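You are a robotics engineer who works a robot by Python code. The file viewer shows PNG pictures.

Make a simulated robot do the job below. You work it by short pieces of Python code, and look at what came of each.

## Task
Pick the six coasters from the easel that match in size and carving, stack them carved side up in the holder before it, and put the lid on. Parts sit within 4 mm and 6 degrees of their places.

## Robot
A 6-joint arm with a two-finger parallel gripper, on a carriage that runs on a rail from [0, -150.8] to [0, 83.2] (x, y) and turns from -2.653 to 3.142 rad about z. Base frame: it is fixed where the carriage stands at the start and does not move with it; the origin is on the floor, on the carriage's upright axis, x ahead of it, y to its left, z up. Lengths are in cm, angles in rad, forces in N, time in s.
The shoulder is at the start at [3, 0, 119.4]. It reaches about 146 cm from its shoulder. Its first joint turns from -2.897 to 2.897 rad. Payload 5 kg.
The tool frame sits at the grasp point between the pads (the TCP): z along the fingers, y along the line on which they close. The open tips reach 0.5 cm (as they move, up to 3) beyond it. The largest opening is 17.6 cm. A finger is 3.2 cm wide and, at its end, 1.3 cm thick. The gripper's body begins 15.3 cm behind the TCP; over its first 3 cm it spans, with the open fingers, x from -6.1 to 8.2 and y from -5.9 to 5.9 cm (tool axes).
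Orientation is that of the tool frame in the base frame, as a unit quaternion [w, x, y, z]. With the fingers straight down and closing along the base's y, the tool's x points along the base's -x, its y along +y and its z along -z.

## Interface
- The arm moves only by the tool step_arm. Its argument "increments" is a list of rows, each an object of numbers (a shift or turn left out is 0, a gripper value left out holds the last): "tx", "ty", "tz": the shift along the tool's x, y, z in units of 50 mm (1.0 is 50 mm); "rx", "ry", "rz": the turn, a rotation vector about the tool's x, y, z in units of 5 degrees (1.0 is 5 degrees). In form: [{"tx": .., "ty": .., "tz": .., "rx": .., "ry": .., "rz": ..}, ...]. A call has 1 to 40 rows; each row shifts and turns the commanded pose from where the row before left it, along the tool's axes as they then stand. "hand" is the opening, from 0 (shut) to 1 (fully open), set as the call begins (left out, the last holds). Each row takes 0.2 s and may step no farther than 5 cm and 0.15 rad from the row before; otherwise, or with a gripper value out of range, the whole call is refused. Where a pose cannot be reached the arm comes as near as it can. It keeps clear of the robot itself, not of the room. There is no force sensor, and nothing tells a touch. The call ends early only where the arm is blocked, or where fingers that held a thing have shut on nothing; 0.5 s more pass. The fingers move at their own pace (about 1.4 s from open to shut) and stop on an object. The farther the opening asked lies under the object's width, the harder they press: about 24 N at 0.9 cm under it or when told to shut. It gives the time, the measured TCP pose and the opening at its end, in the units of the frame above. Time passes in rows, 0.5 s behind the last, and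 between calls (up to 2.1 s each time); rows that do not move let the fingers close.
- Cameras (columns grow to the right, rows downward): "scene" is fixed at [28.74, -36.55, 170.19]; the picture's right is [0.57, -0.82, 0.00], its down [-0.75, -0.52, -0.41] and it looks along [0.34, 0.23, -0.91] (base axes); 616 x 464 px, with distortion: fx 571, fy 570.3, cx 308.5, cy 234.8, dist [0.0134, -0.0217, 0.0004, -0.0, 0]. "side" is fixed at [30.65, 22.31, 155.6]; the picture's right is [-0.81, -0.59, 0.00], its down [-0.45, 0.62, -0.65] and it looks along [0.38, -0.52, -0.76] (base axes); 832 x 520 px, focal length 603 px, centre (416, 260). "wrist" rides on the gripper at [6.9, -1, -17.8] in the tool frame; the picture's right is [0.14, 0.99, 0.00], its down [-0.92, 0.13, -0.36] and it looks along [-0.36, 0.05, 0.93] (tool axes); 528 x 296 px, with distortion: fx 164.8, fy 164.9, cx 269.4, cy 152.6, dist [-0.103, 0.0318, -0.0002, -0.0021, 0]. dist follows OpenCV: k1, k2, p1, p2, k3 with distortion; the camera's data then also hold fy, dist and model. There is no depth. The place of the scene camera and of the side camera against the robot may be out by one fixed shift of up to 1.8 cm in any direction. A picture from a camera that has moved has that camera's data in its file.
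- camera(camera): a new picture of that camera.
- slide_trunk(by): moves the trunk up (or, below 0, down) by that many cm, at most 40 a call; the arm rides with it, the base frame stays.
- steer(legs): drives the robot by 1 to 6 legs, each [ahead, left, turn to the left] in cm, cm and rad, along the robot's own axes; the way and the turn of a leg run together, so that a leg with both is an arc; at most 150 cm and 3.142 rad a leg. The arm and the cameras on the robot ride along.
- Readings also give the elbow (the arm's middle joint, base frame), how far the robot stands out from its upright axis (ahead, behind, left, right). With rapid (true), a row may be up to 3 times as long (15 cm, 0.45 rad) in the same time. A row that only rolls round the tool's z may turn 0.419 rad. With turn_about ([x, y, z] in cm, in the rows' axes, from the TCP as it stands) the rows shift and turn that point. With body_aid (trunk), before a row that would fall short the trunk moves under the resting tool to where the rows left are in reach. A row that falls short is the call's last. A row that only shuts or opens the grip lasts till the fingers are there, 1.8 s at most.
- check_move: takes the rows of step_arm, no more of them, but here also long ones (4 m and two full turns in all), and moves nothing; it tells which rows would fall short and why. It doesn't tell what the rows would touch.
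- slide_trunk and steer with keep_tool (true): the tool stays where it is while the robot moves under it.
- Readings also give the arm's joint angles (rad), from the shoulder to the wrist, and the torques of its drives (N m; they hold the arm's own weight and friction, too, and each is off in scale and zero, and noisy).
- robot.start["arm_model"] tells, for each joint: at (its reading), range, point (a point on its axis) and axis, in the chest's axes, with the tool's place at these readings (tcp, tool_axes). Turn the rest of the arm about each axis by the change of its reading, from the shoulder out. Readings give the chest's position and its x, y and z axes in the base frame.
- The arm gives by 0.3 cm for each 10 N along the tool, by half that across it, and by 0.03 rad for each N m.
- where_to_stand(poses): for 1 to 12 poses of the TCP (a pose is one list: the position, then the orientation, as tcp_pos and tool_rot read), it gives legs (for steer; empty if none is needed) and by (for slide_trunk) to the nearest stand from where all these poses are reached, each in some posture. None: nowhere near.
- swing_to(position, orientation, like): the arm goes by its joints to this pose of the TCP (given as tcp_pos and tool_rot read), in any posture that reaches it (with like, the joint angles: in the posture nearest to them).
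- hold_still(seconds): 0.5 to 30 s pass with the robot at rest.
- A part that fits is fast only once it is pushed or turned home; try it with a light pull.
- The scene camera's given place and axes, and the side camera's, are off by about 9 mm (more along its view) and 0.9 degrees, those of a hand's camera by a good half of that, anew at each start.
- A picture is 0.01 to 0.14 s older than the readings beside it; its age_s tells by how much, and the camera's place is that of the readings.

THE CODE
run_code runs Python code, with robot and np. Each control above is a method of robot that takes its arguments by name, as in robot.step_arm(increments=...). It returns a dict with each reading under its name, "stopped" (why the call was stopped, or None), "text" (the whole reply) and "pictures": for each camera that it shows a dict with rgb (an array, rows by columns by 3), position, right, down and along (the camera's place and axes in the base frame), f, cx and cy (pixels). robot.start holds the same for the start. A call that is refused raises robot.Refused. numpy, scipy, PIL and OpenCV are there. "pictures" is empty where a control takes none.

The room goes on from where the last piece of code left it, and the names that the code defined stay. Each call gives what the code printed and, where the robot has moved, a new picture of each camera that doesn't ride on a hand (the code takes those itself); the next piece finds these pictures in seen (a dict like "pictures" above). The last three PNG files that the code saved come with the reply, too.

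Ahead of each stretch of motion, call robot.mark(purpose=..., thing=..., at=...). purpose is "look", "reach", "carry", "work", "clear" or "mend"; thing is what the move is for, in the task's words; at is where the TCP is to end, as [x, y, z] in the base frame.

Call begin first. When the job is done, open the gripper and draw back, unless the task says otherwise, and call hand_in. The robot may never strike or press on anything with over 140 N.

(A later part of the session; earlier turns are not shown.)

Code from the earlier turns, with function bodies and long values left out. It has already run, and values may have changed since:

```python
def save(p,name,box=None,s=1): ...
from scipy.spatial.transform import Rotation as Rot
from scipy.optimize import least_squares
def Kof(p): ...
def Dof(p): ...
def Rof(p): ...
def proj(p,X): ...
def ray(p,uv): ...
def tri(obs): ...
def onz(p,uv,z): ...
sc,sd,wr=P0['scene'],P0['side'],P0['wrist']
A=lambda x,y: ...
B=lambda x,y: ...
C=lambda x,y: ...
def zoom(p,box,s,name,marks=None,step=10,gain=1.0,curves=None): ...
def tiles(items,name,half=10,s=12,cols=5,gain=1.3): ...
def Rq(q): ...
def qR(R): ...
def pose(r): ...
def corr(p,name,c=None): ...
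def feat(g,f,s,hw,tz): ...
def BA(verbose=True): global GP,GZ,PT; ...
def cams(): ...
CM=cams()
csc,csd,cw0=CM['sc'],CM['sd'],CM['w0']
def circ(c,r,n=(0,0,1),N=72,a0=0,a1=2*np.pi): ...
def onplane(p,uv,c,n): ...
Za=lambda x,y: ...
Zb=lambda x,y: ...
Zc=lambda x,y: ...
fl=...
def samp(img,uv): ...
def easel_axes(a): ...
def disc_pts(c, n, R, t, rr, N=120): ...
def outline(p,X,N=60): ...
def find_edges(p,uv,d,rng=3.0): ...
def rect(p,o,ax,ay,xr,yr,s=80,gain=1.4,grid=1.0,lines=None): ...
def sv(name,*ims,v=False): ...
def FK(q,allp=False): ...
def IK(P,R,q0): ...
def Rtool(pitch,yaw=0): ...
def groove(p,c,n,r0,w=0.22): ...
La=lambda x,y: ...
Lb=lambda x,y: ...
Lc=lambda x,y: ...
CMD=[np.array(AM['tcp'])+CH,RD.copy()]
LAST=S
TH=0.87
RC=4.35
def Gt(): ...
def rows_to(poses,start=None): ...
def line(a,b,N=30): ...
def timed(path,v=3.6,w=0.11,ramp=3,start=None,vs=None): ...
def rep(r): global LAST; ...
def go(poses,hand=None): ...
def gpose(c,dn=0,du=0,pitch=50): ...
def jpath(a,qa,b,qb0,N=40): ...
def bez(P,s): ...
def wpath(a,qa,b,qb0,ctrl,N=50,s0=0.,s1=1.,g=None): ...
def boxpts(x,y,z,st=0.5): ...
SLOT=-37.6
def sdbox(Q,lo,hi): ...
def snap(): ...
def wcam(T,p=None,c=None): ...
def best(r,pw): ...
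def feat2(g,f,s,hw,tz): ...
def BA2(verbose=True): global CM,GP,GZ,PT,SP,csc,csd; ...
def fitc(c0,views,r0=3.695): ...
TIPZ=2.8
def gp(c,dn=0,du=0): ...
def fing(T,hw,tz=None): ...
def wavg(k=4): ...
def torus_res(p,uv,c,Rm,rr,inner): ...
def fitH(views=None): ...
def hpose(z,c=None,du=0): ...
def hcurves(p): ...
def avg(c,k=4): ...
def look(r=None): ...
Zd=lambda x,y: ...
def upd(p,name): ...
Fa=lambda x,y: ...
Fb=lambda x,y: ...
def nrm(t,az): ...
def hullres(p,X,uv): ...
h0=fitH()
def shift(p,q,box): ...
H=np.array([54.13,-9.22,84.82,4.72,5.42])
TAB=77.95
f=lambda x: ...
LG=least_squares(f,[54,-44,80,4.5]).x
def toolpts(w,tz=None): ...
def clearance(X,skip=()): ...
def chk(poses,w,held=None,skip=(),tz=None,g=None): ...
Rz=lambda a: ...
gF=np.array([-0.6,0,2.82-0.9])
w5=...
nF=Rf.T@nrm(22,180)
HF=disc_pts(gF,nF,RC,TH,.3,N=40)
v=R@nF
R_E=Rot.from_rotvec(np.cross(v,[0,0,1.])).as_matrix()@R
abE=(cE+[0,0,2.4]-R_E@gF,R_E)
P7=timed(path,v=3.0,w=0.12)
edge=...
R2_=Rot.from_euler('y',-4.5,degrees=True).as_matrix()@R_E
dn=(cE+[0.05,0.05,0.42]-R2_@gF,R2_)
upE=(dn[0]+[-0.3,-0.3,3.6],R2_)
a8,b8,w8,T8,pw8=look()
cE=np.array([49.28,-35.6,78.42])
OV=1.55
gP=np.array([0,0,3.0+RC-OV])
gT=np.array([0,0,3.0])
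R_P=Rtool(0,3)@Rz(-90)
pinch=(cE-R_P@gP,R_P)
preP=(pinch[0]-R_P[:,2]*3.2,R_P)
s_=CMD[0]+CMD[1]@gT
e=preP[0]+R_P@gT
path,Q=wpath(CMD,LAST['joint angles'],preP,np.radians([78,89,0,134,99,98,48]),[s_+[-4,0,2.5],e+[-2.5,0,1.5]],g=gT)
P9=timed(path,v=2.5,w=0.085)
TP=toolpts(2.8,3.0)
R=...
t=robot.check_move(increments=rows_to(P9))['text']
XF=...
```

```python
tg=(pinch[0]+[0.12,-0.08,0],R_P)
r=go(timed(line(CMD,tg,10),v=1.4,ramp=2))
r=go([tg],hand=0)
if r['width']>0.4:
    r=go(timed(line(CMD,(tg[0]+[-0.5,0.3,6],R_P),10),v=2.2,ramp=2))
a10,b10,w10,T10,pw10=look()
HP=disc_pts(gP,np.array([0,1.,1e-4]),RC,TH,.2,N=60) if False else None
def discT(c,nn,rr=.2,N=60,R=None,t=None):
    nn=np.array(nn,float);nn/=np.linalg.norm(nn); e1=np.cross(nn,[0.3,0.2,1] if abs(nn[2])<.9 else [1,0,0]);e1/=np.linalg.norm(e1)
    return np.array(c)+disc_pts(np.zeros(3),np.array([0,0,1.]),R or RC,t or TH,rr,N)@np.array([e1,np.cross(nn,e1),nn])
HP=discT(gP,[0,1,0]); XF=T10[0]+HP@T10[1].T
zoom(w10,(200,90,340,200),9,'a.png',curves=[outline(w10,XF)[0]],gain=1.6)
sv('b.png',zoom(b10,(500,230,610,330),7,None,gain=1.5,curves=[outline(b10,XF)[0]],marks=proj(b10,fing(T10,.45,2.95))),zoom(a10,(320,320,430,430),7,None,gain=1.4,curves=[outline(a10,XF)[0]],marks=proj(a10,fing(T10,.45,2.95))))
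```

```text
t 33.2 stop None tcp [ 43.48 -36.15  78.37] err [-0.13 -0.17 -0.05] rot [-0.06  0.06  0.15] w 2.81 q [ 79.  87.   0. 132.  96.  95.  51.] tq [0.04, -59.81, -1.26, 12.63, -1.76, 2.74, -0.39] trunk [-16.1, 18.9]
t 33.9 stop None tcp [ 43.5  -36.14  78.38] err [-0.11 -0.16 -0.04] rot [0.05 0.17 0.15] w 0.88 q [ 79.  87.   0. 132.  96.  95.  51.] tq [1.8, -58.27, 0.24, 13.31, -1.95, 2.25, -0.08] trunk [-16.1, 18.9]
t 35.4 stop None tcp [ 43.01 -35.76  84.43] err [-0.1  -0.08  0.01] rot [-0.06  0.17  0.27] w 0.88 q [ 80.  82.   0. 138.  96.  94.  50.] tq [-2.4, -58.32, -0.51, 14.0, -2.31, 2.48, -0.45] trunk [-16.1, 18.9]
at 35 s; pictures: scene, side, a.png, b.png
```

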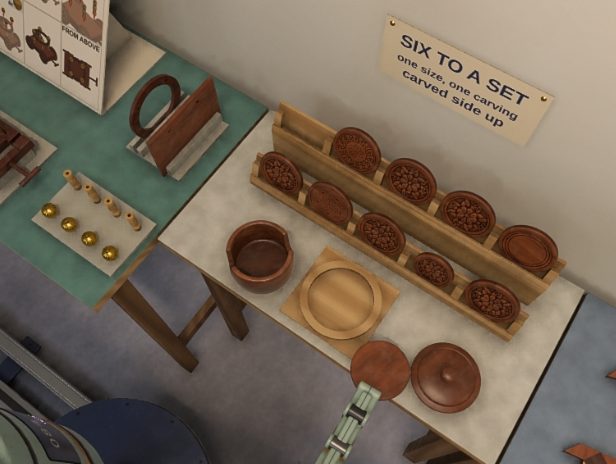

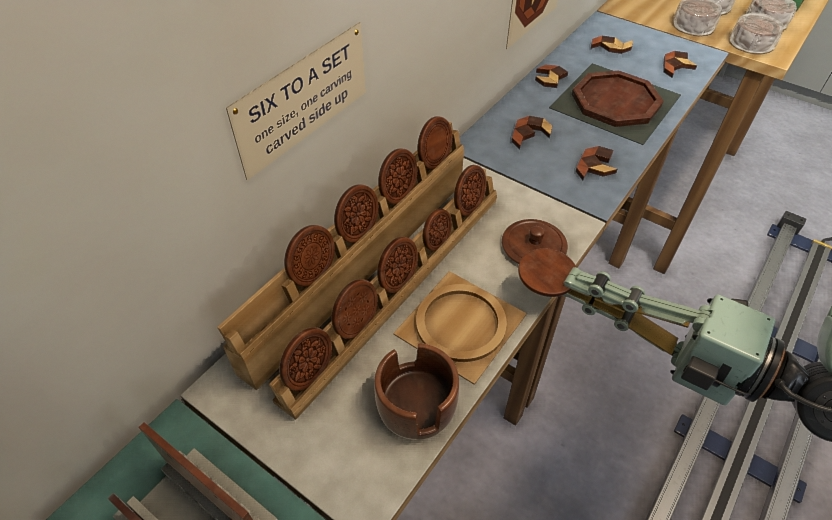

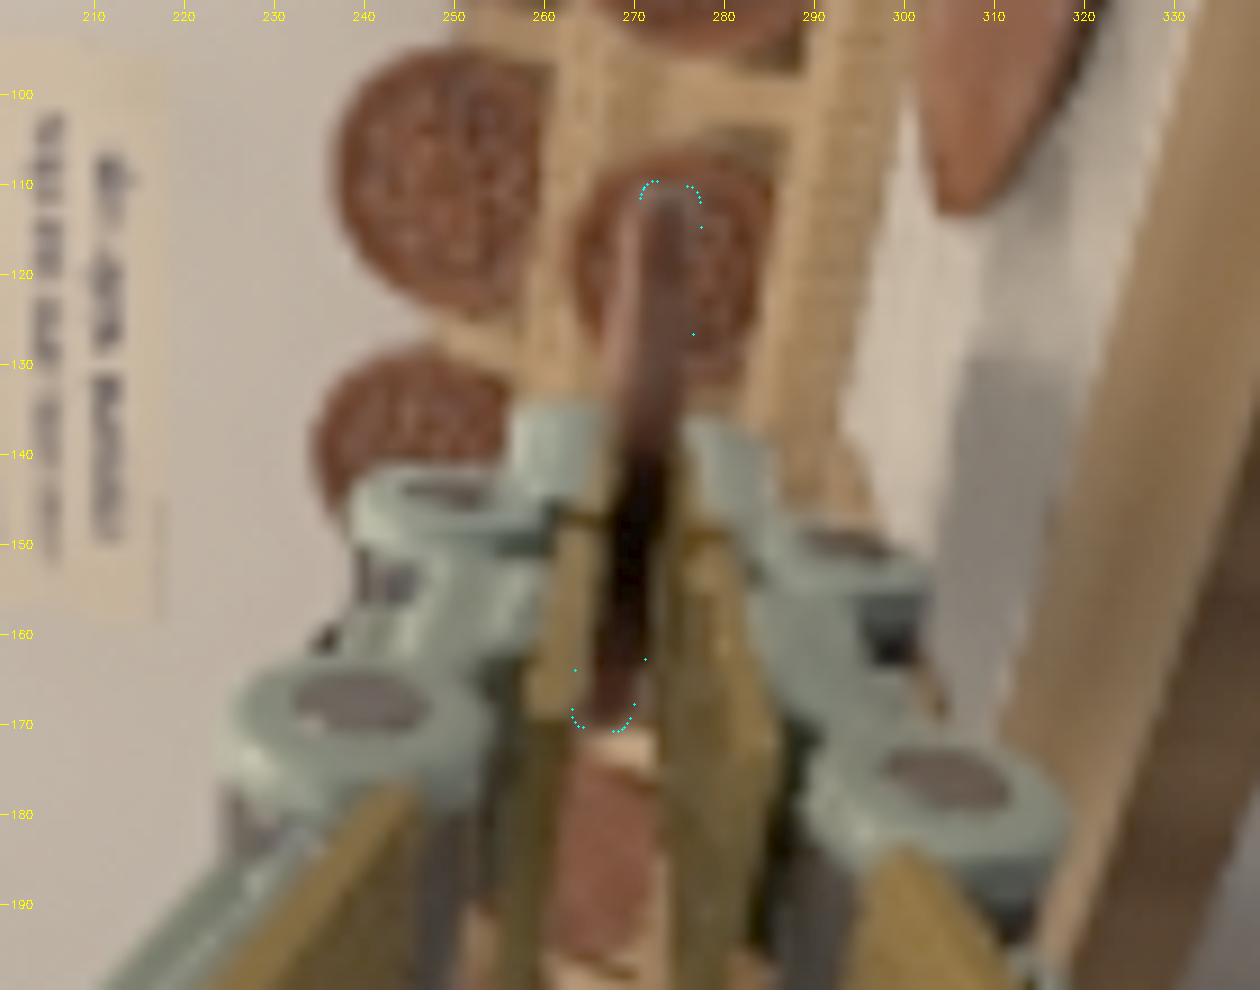

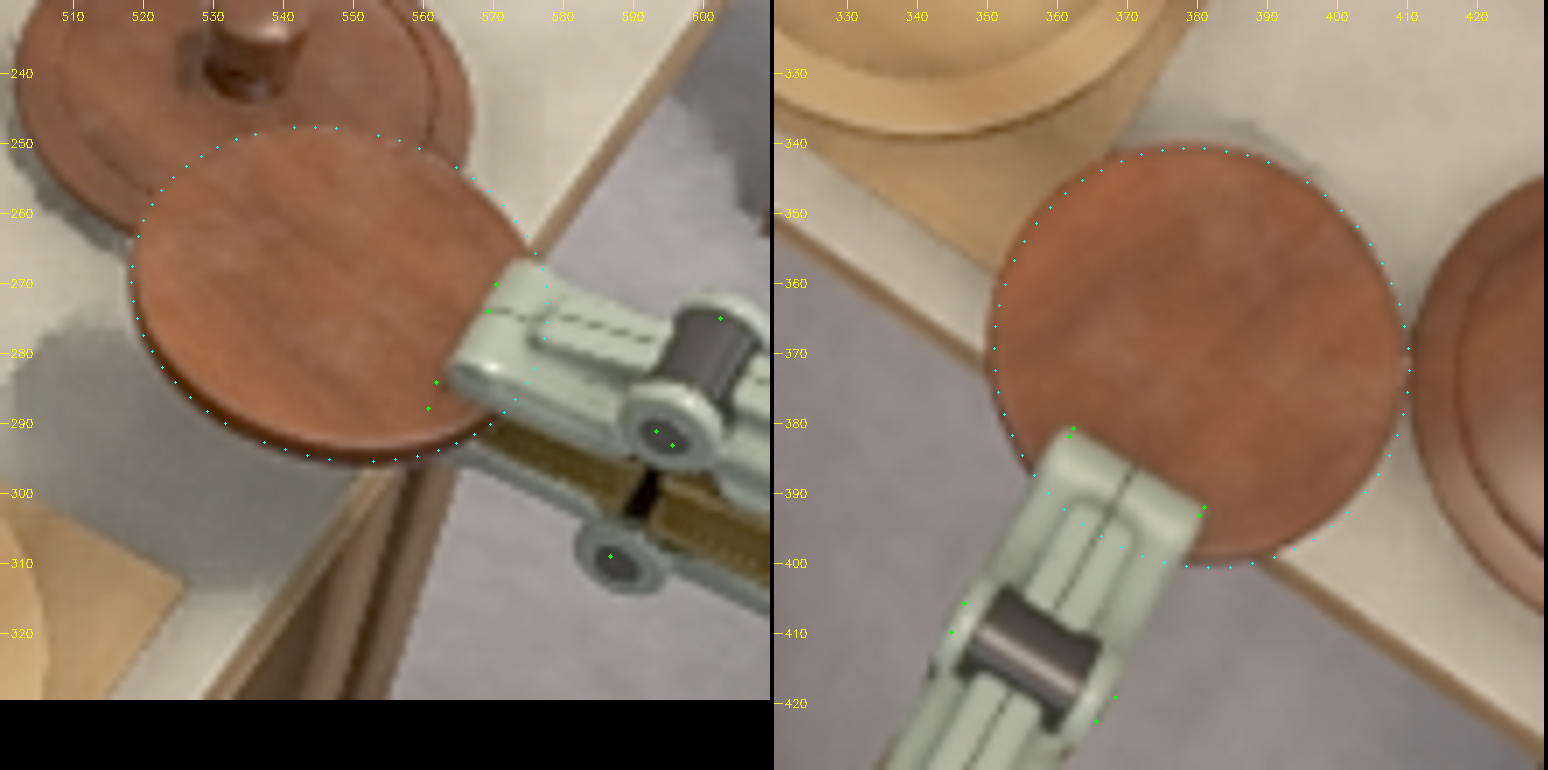

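```python
TH=0.9; RC=4.38; gP=np.array([0.02,0,5.85]); HP=discT(gP,[0,1,0],rr=.08,N=90)
def holder_now(a,b):
    s1=shift(sc,a,(222,230,298,296));s2=shift(sd,b,(385,375,462,442))
    return tri([(csc,proj(csc,h0[:3])[0]+s1),(csd,proj(csd,h0[:3])[0]+s2)])[0]
print(holder_now(a10,b10).round(2))
flo=[(csc,fl[0][1]),(csd,fl[1][1])]
o=least_squares(lambda x:np.concatenate([np.linalg.norm(onz(p,uv,x[0])[:,:2]-h0[:2],axis=1)-x[1] for p,uv in flo]+[np.linalg.norm(onz(CM['w4'],[Zd(*q) for q in[(768,370),(790,432),(840,478),(910,497),(980,487)]],x[0])[:,:2]-H[:2],axis=1)-x[1]]),[79,4.5]);print('floor fillet',o.x.round(2),o.fun.round(2))
def toolpts(w,tz=None):
    tz=TIPZ if tz is None else tz; L=[]
    for s in(1,-1):
        rib=np.array([[x,s*(w/2+np.interp(b,[0.9,1.3,2.7,3.5],[1.25,1.7,2.2,2.45])),tz-b] for x in(-.65,0,.65) for b in np.arange(0.9,3.6,.15)])
        hub=np.array([[x,s*(w/2+1.75+1.08*np.cos(a)),tz-4.5+1.08*np.sin(a)] for x in(-1.75,-1.3,-.9,0,.9,1.3,1.75) for a in np.linspace(0,6.28,36)])
        L+=[boxpts((-1.6,1.6),(s*w/2,s*(w/2+1.25)),(tz-3.6,tz),.25),rib,hub,boxpts((-1.7,1.7),(s*w/2,s*(w/2+2.85)),(-15,tz-4.5),1)]
    L+=[boxpts((-6.1,9.5),(-6,6),(-24,-15.3),2),boxpts((-10.5,-6),(-3.5,3.5),(-25,-18.3),2),boxpts((-6.5,6.5),(-6.5,6.5),(-39,-28),3)]
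    return np.vstack(L)
TPp=toolpts(0.9,2.95); FLOOR=78.7
def ppose(th,sh,zf,az=None,ro=90,g=None):
    az=SLOT+90 if az is None else az; g=gP if g is None else g
    R=Rtool(th,az)@Rz(ro); t=np.radians(th); d=np.array([np.cos(np.radians(az)),np.sin(np.radians(az)),0])
    c=np.array([H[0],H[1],zf+RC*np.sin(t)+TH/2*np.cos(t)-0.04])+d*sh
    return (c-R@g,R)
for th in(46,48,50,52,54,56):
    for sh in(0.5,0.7,0.85):
        P,R=ppose(th,sh,FLOOR);print(th,sh,clearance(P+TPp@R.T),clearance(P+HP@R.T,('table',)))
zoom(b10,(360,335,470,445),10,'a.png',gain=1.9,curves=hcurves(b10)+[proj(b10,circ([H[0],H[1],FLOOR],4.6))])
zoom(w5,(170,10,310,135),9,'b.png',gain=1.7)
```

```text
[54.12 -9.23 84.82]
floor fillet [79.06  4.36] [ 0.03  0.06  0.02  0.04  0.11  0.21 -0.01 -0.05 -0.09 -0.05 -0.04 -0.06
 -0.04  0.08  0.04 -0.09 -0.14]
46 0.5 (-0.36, 'holder') (0.19, 'holder')
46 0.7 (-0.35, 'holder') (0.12, 'holder')
46 0.85 (-0.37, 'holder') (0.05, 'holder')
48 0.5 (-0.37, 'holder') (0.2, 'holder')
48 0.7 (-0.36, 'holder') (0.12, 'holder')
48 0.85 (-0.35, 'holder') (0.06, 'holder')
50 0.5 (-0.34, 'holder') (0.2, 'holder')
50 0.7 (-0.27, 'holder') (0.13, 'holder')
50 0.85 (-0.19, 'holder') (0.07, 'holder')
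52 0.5 (-0.09, 'holder') (0.21, 'holder')
52 0.7 (0.01, 'holder') (0.14, 'holder')
52 0.85 (0.08, 'holder') (0.08, 'holder')
54 0.5 (0.16, 'holder') (0.22, 'holder')
54 0.7 (0.27, 'holder') (0.15, 'holder')
54 0.85 (0.36, 'holder') (0.09, 'holder')
56 0.5 (0.43, 'holder') (0.22, 'holder')
56 0.7 (0.54, 'holder') (0.15, 'holder')
56 0.85 (0.63, 'holder') (0.1, 'holder')
at 35 s; pictures: a.png, b.png
```

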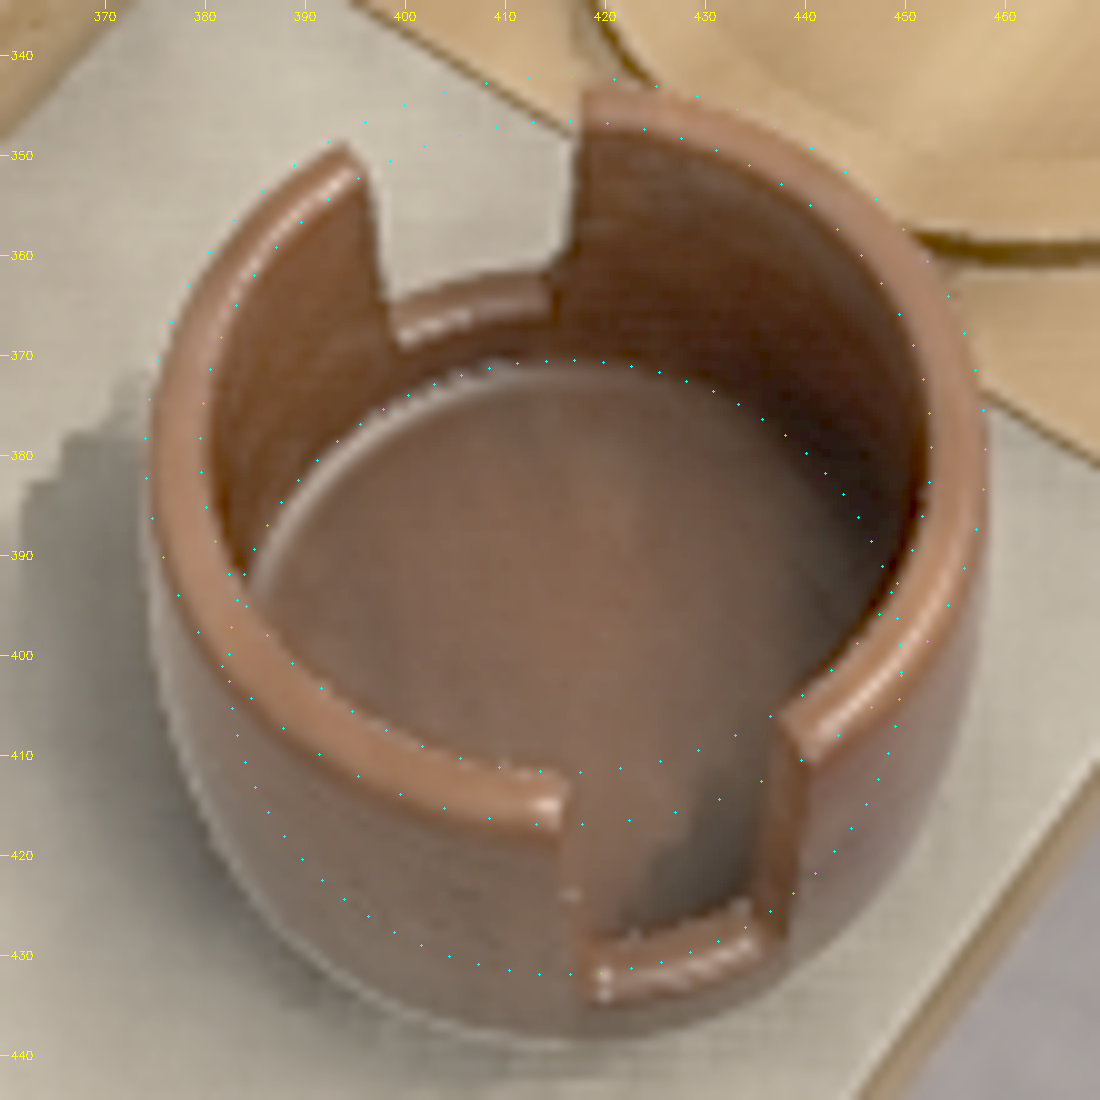

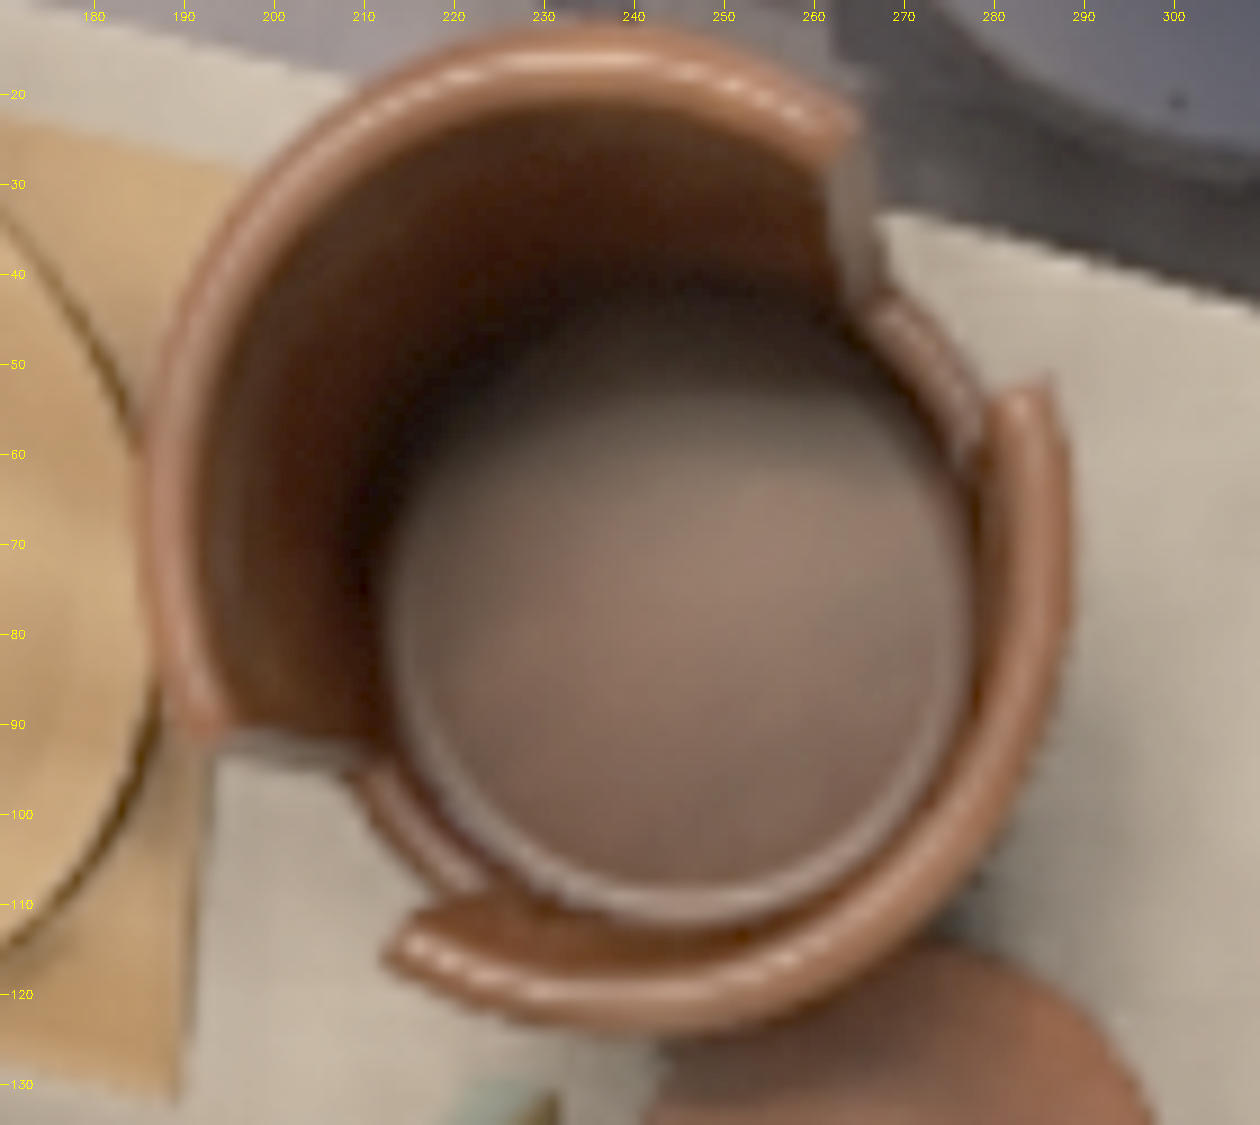

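```python
H[:2]=[54.12,-9.23]; FLOOR=78.85
fin=ppose(53.5,0.65,FLOOR+0.15); ab=(fin[0]+[0,0,5.2],fin[1])
s_=CMD[0]+CMD[1]@gP; e=ab[0]+ab[1]@gP
path,Q=wpath(CMD,LAST['joint angles'],ab,np.radians([37,48,0,144,105,41,-109]),[s_+[7,0,6],e+[0,-6,10],e+[0,0,7]],s1=.85,g=gP,N=70)
print(np.degrees(Q[::10]).round(),np.degrees(Q[-1]).round())
P11=timed(path,v=2.6,w=0.135); chk(P11,0.9,HP,g=gP,tz=2.95); print(len(P11))
t=robot.check_move(increments=rows_to(P11))['text'];print(t)
if 'every row' in t and min(clearance(P+np.vstack([TPp,HP])@R.T)[0] for P,R in P11)>0.8 and np.degrees(Q[:,3]).max()<146.5:
    robot.mark(purpose='carry',thing='first matching coaster, carved side up, into the holder',at=list(map(float,fin[0])))
    r=go(P11); a11,b11,w11,T11,pw11=look(); XF=T11[0]+HP@T11[1].T
    zoom(w11,(200,80,340,190),9,'a.png',curves=[outline(w11,XF)[0]]+hcurves(w11),gain=1.6)
    sv('b.png',zoom(b11,(365,320,475,445),7,None,gain=1.5,curves=[outline(b11,XF)[0]],marks=proj(b11,fing(T11,.45,2.95))),zoom(a11,(205,190,315,315),7,None,gain=1.4,curves=[outline(a11,XF)[0]]))
```

```text
[[ 79.  81.   0. 138.  96.  94.  48.]
 [ 75.  71.   0. 139.  96.  84.  23.]
 [ 69.  60.   0. 143.  96.  74.  -2.]
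 [ 62.  51.   0. 145.  96.  65. -26.]
 [ 53.  43.   0. 147.  96.  55. -51.]
 [ 44.  37.   0. 147.  96.  45. -75.]
 [ 37.  36.   0. 146.  97.  37. -96.]] [ 36.  40.   0. 144.  97.  37. -96.]
[ 49.1 -35.4  84.6] (5.11, 'table') (4.0, 'lid')
[ 49.6 -35.3  85. ] (5.32, 'table') (4.56, 'lid')
[ 50.2 -35.1  85.6] (5.78, 'table') (5.42, 'plate')
[ 50.8 -34.7  86.3] (6.43, 'table') (5.5, 'plate')
[ 51.4 -34.1  87.1] (6.97, 'table') (5.64, 'plate')
[ 52.  -33.4  87.8] (7.62, 'table') (5.87, 'plate')
[ 52.4 -32.5  88.5] (8.42, 'table') (6.18, 'plate')
[ 52.8 -31.4  89.3] (9.23, 'plate') (6.55, 'plate')
[ 53.2 -30.3  90. ] (9.67, 'plate') (6.96, 'plate')
[ 53.5 -29.1  90.6] (10.21, 'plate') (7.38, 'plate')
[ 53.7 -27.9  91.2] (10.85, 'plate') (7.81, 'plate')
[ 53.9 -26.6  91.8] (11.56, 'plate') (8.25, 'plate')
[ 54.1 -25.3  92.3] (12.31, 'plate') (8.69, 'plate')
[ 54.2 -24.   92.7] (12.14, 'holder') (8.87, 'holder')
[ 54.4 -22.7  93.1] (11.58, 'holder') (8.13, 'holder')
[ 54.4 -21.4  93.4] (11.1, 'holder') (7.45, 'holder')
[ 54.5 -20.2  93.7] (10.68, 'holder') (6.85, 'holder')
[ 54.5 -19.   93.9] (10.32, 'holder') (6.34, 'holder')
[ 54.6 -17.8  94. ] (10.01, 'holder') (5.93, 'holder')
[ 54.6 -16.7  94.1] (9.75, 'holder') (5.61, 'holder')
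[ 54.6 -15.7  94.1] (9.53, 'holder') (5.37, 'holder')
[ 54.6 -14.7  94.1] (9.34, 'holder') (5.21, 'holder')
[ 54.6 -13.8  93.9] (9.16, 'holder') (5.09, 'holder')
[ 54.6 -12.9  93.7] (8.99, 'holder') (4.98, 'holder')
[ 54.6 -12.1  93.5] (8.83, 'holder') (4.89, 'holder')
[ 54.6 -11.4  93.1] (8.65, 'holder') (4.72, 'holder')
[ 54.6 -10.8  92.7] (8.45, 'holder') (4.4, 'holder')
[ 54.5 -10.2  92.3] (8.21, 'holder') (4.04, 'holder')
[54.5 -9.7 91.7] (7.92, 'holder') (3.59, 'holder')
[54.5 -9.  90. ] (6.37, 'holder') (2.1, 'holder')
[54.5 -8.7 88.5] (5.08, 'holder') (1.08, 'holder')
[54.5 -8.7 87.9] (4.54, 'holder') (0.78, 'holder')
32
every row is in reach
at 35 s; pictures: scene, side
```

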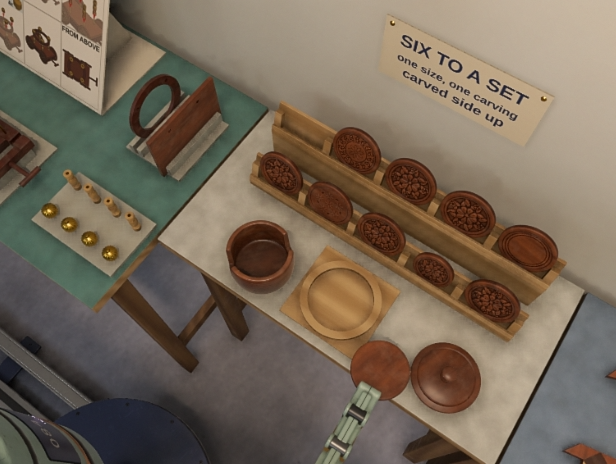

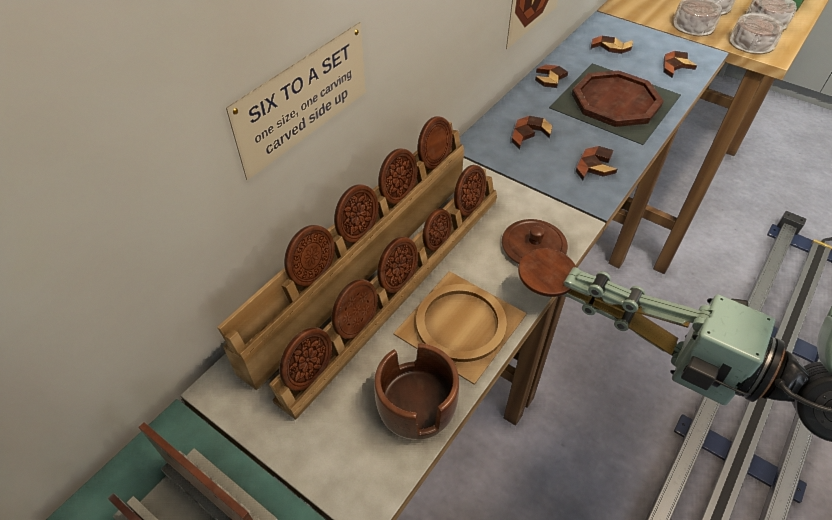

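```python
AZ=60
fin=ppose(53.5,0.65,FLOOR+0.15,AZ); ab=(fin[0]+[0,0,5.4],fin[1])
s_=CMD[0]+CMD[1]@gP; e=ab[0]+ab[1]@gP
path,Q=wpath(CMD,LAST['joint angles'],ab,np.radians([37,48,0,144,105,41,-109]),[s_+[9,-1,5],e+[3,-7,8],e+[0,0,6]],s1=.88,g=gP,N=70)
P11=timed(path,v=2.4,w=0.138); print(len(P11),np.degrees(Q[:,3]).max(),[clearance(P+np.vstack([TPp,HP])@R.T) for P,R in P11])
t=robot.check_move(increments=rows_to(P11))['text'];print(t)
if 'every row' in t and min(clearance(P+np.vstack([TPp,HP])@R.T)[0] for P,R in P11)>0.7 and np.degrees(Q[:,3]).max()<145.5:
    robot.mark(purpose='carry',thing='first matching coaster, carved side up, into the holder',at=list(map(float,fin[0])))
    r=go(P11); a11,b11,w11,T11,pw11=look(); XF=T11[0]+HP@T11[1].T
    zoom(w11,(200,80,340,190),9,'a.png',curves=[outline(w11,XF)[0]]+hcurves(w11),gain=1.6)
    sv('b.png',zoom(b11,(365,320,475,445),7,None,gain=1.5,curves=[outline(b11,XF)[0]],marks=proj(b11,fing(T11,.45,2.95))),zoom(a11,(205,190,315,315),7,None,gain=1.4,curves=[outline(a11,XF)[0]]))
```

```text
31 141.89724328284964 [(3.97, 'lid'), (4.47, 'lid'), (5.23, 'plate'), (5.18, 'plate'), (5.21, 'plate'), (5.32, 'plate'), (5.54, 'plate'), (5.85, 'plate'), (6.19, 'plate'), (6.57, 'plate'), (6.97, 'plate'), (7.38, 'plate'), (7.81, 'plate'), (8.23, 'plate'), (7.87, 'holder'), (7.03, 'holder'), (6.26, 'holder'), (5.61, 'holder'), (5.07, 'holder'), (4.66, 'holder'), (4.37, 'holder'), (4.21, 'holder'), (4.16, 'holder'), (4.02, 'holder'), (3.77, 'holder'), (3.56, 'holder'), (3.28, 'holder'), (2.91, 'holder'), (2.13, 'holder'), (1.17, 'holder'), (0.87, 'holder')]
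every row is in reach
t 42.0 stop None tcp [ 52.52 -11.82  92.81] err [-0.2  -0.13 -0.04] rot [-0.15  0.17  0.02] w 0.88 q [ 36.  39.   0. 141.  84.  36. -90.] tq [-0.99, -48.22, -0.03, 1.69, 0.45, 1.98, -0.63] trunk [-16.1, 18.9]
at 42 s; pictures: scene, side, a.png, b.png
```

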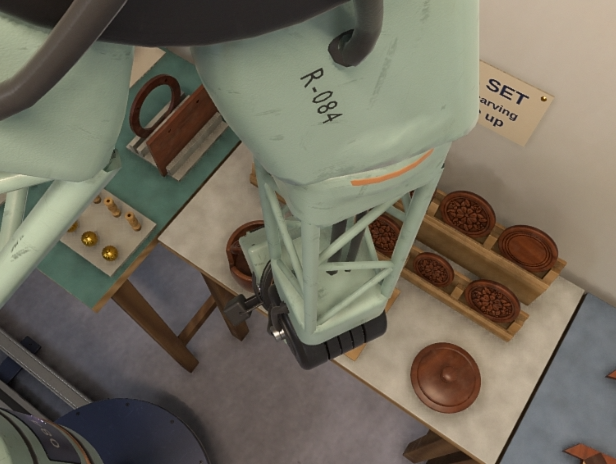

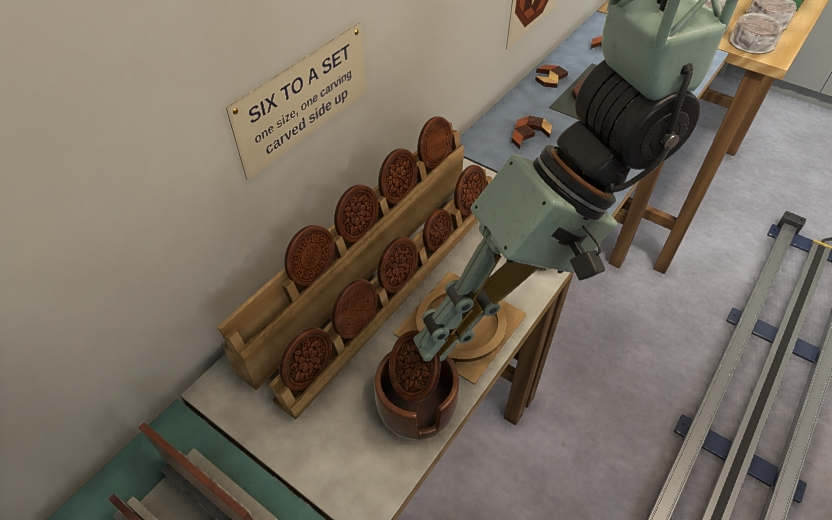

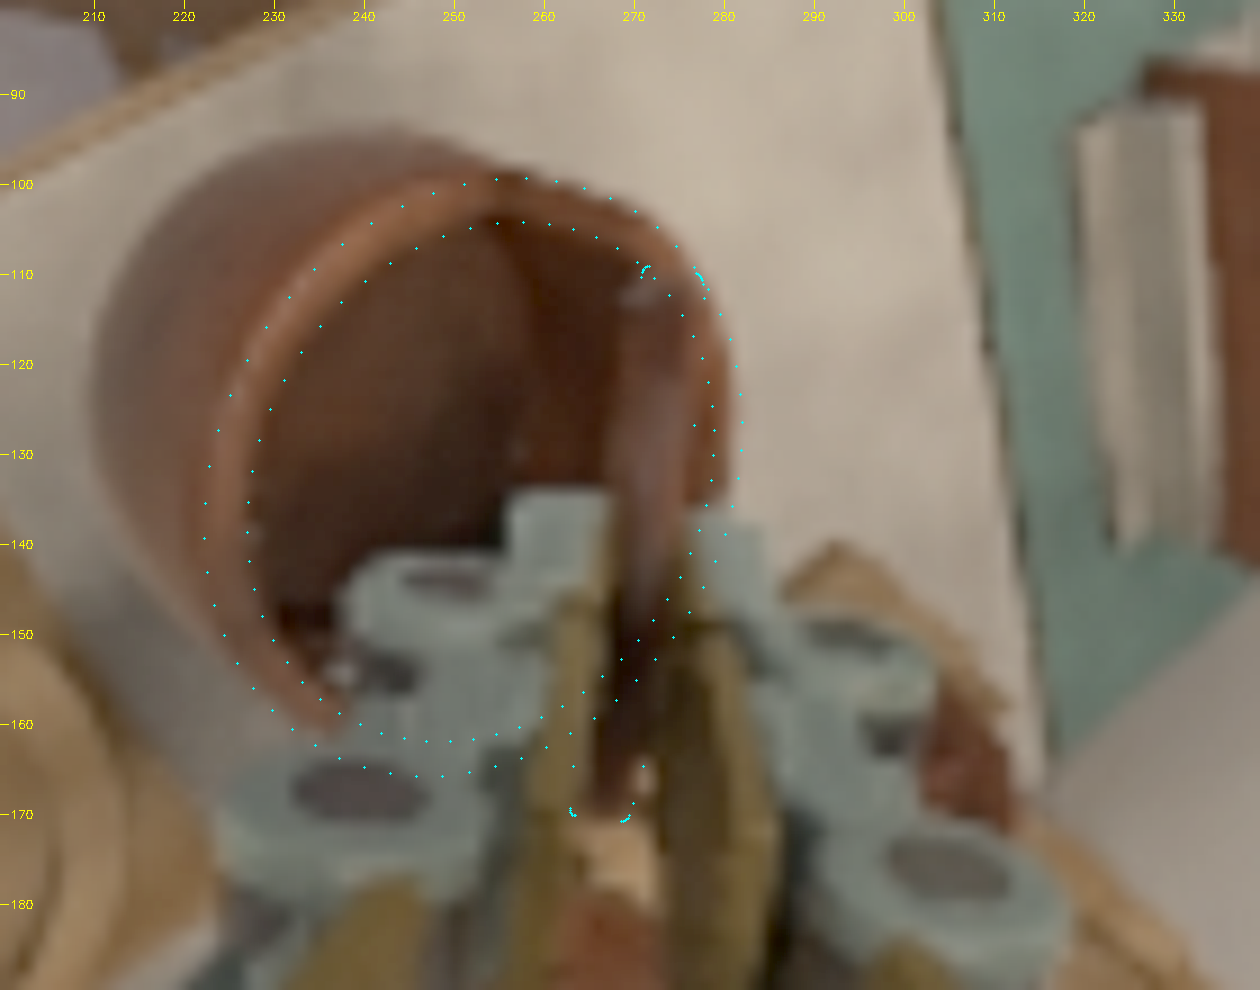

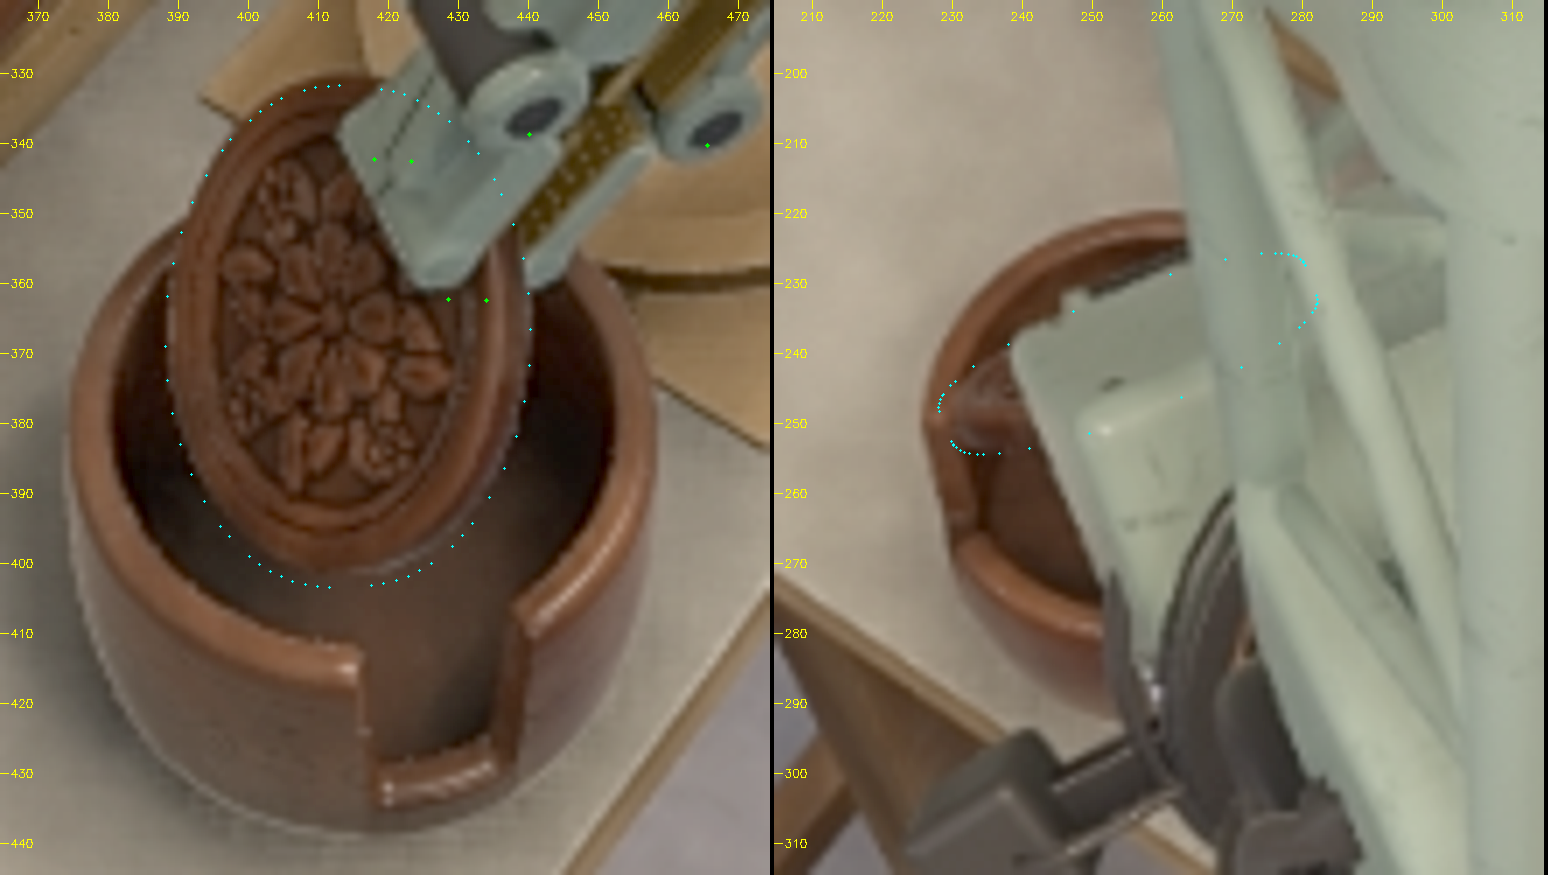

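```python
def hubfind(p,uv,rad=4.5):
    g=p['rgb'][...,1].astype(float); c=np.array(uv,float)
    for _ in range(6):
        ys,xs=np.mgrid[int(c[1])-8:int(c[1])+9,int(c[0])-8:int(c[0])+9]; m=np.hypot(xs-c[0],ys-c[1])<=rad; v=g[ys,xs]
        lo,hi=np.percentile(v[m],[10,90]); w=np.clip((hi-v)/(hi-lo)-.25,0,.6)*m; c=np.array([(w*xs).sum(),(w*ys).sum()])/w.sum()
    return c
def truepose(T,pw,hubs=(),rim=(),pts_=(),hw=.5,tz=2.95,extra=None):
    def mk(x): return (T[0]+x[:3],Rot.from_rotvec(x[3:]).as_matrix()@T[1])
    def f(x):
        t,R=mk(x); r=list(x[:3]/.2)+list(x[3:]/.003); w=wcam((t,R),pw)
        for p,s,ft,uv in hubs: r+=list((proj(p,t+R@feat2(GP,ft,s,hw,tz))[0]-uv)/.6)
        if len(rim): r+=list(torus_res(w,rim,H[:3],5.06,.35,0)/.1)
        for X,uv in pts_: r+=list((proj(w,X)[0]-uv)/.6)
        if extra: r+=list(extra((t,R),w))
        return r
    o=least_squares(f,np.zeros(6));print('d',o.x[:3].round(2),np.degrees(o.x[3:]).round(2),'res',np.round(o.fun[6:],1));return mk(o.x)
Ze=lambda x,y:(200+x/9-.5,80+y/9-.5)
rim=[Ze(*q) for q in[(731,480),(731,410),(720,325),(692,255),(250,510),(257,410),(296,318),(376,252),(440,222),(268,610)]]
hubs=[(b11,1,'hub1',(440.6,336.2)),(b11,-1,'hub1',(467.1,337.8))]
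Tt=truepose(T11,pw11,hubs,rim); print('true-cmd',(Tt[0]+Tt[1]@gP-CMD[0]-CMD[1]@gP).round(2))
w=wcam(Tt,pw11); XF=Tt[0]+discT(gP,[0,1,0],.25)@Tt[1].T
zoom(w,(0,0,528,296),3,'a.png',step=20,gain=1.4,marks=[proj(w,PT[k])[0] for k in PT if (PT[k]-w['position'])@w['along']>8],curves=hcurves(w))
zoom(b11,(365,280,505,445),8,'b.png',gain=1.7,curves=[outline(b11,XF)[0]],marks=proj(b11,fing(Tt,.5,2.95)))
```

```text
d [ 0.06 -0.13  0.4 ] [ 0.03 -0.16 -0.04] res [-0.7 -0.7 -1.4 -0.4  0.  -1.1 -0.3  1.   0.9 -0.8 -2.2 -0.8 -0.4  0.8]
true-cmd [-0.14 -0.21  0.33]
at 42 s; pictures: a.png, b.png
```

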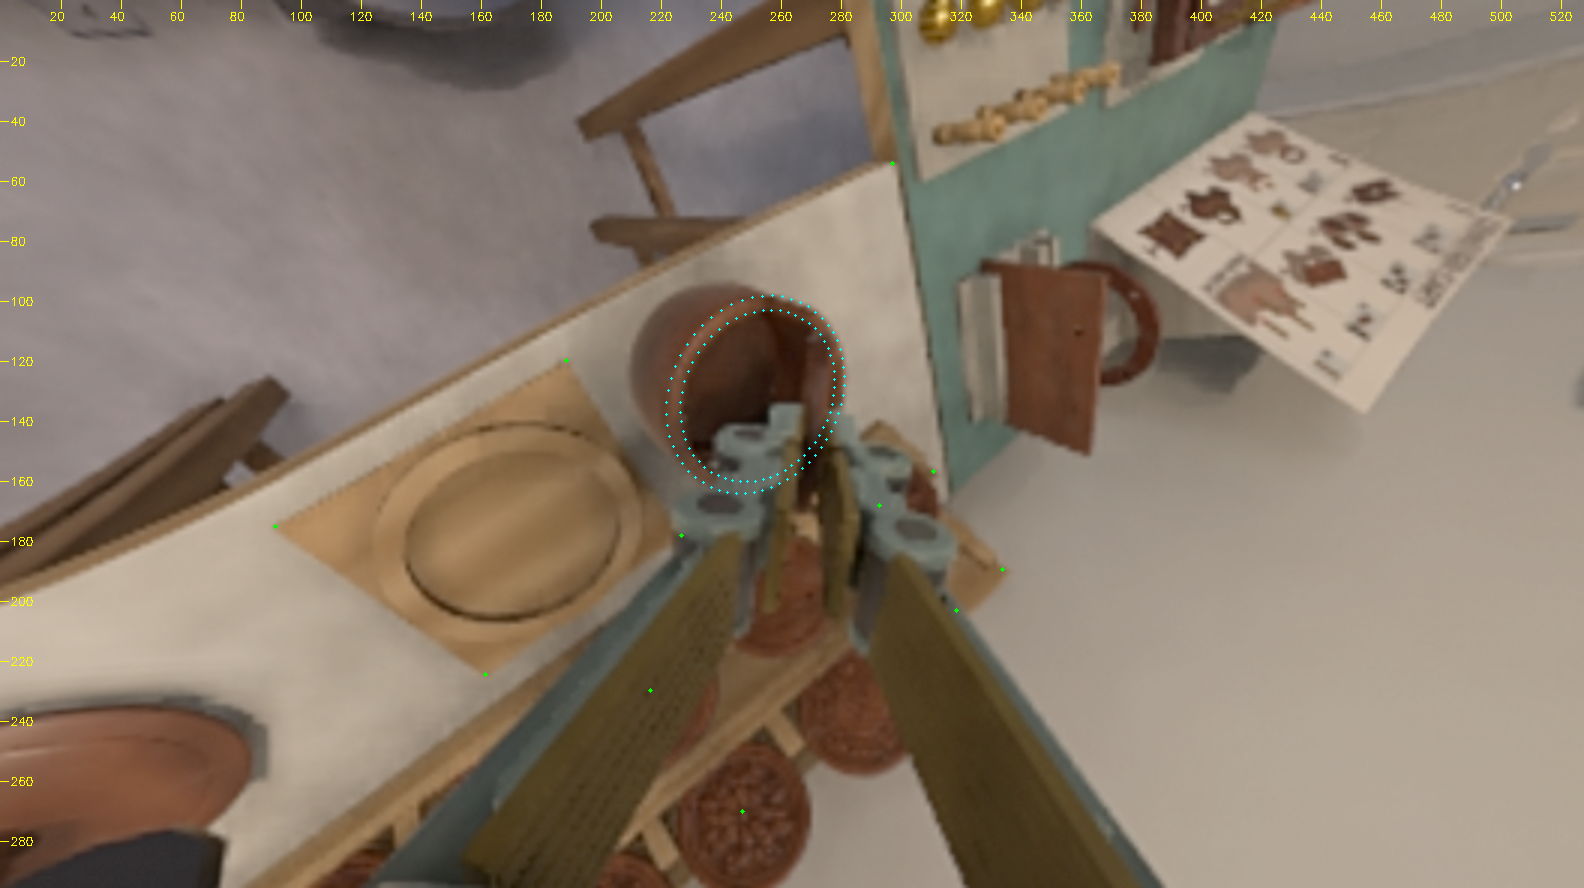

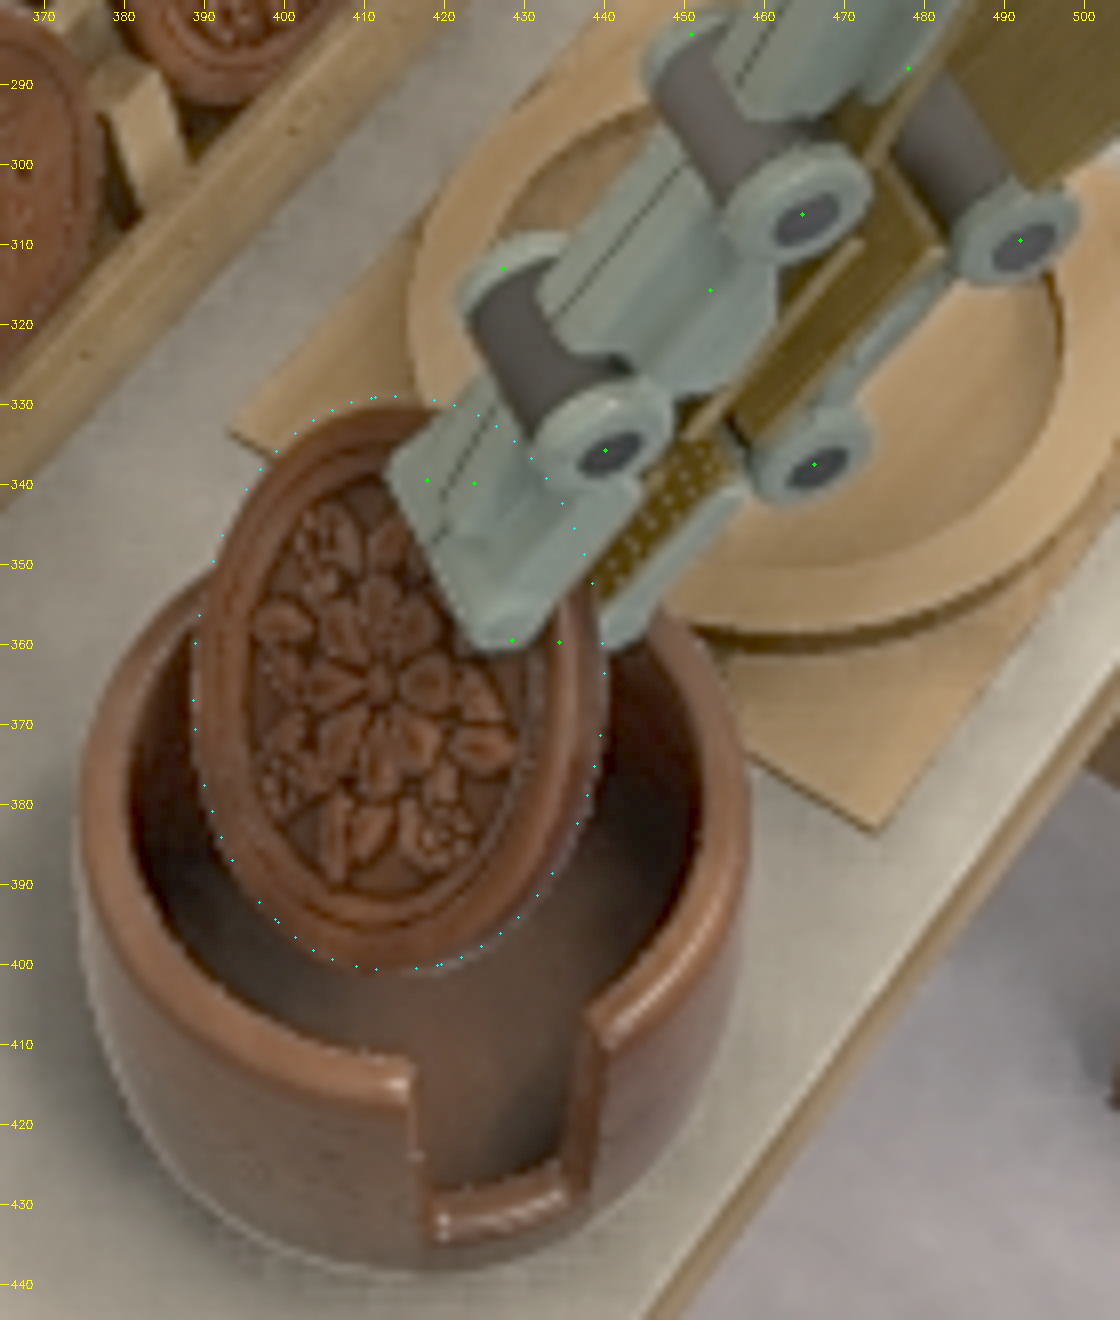

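```python
cor=np.array([0.15,0.18,-0.22])
a=(fin[0]+cor+[0,0,4.2],fin[1]); b=(fin[0]+cor,fin[1])
r=go(timed(line(CMD,a,5)+line(a,b,10),vs=[1.0]*5+[0.9]*10,ramp=2))
a12,b12,w12,T12,pw12=look(); Tg=(CMD[0]+[-.14,-.21,.3],CMD[1])
w=wcam(Tg,pw12); XF=Tg[0]+discT(gP,[0,1,0],.25)@Tg[1].T
zoom(w,(200,80,340,190),9,'a.png',curves=hcurves(w),gain=1.6)
zoom(b12,(365,300,505,445),8,'b.png',gain=1.9,curves=[outline(b12,XF)[0]]+hcurves(b12),marks=proj(b12,fing(Tg,.5,2.95)))
```

```text
t 43.9 stop None tcp [ 52.77 -11.55  87.36] err [-0.1  -0.04  0.13] rot [-0.14  0.2  -0.08] w 0.88 q [  36.   46.    0.  140.   93.   36. -100.] tq [-1.37, -55.15, -3.33, 4.04, 0.15, 1.82, -0.13] trunk [-16.1, 18.9]
at 44 s; pictures: scene, side, a.png, b.png
```

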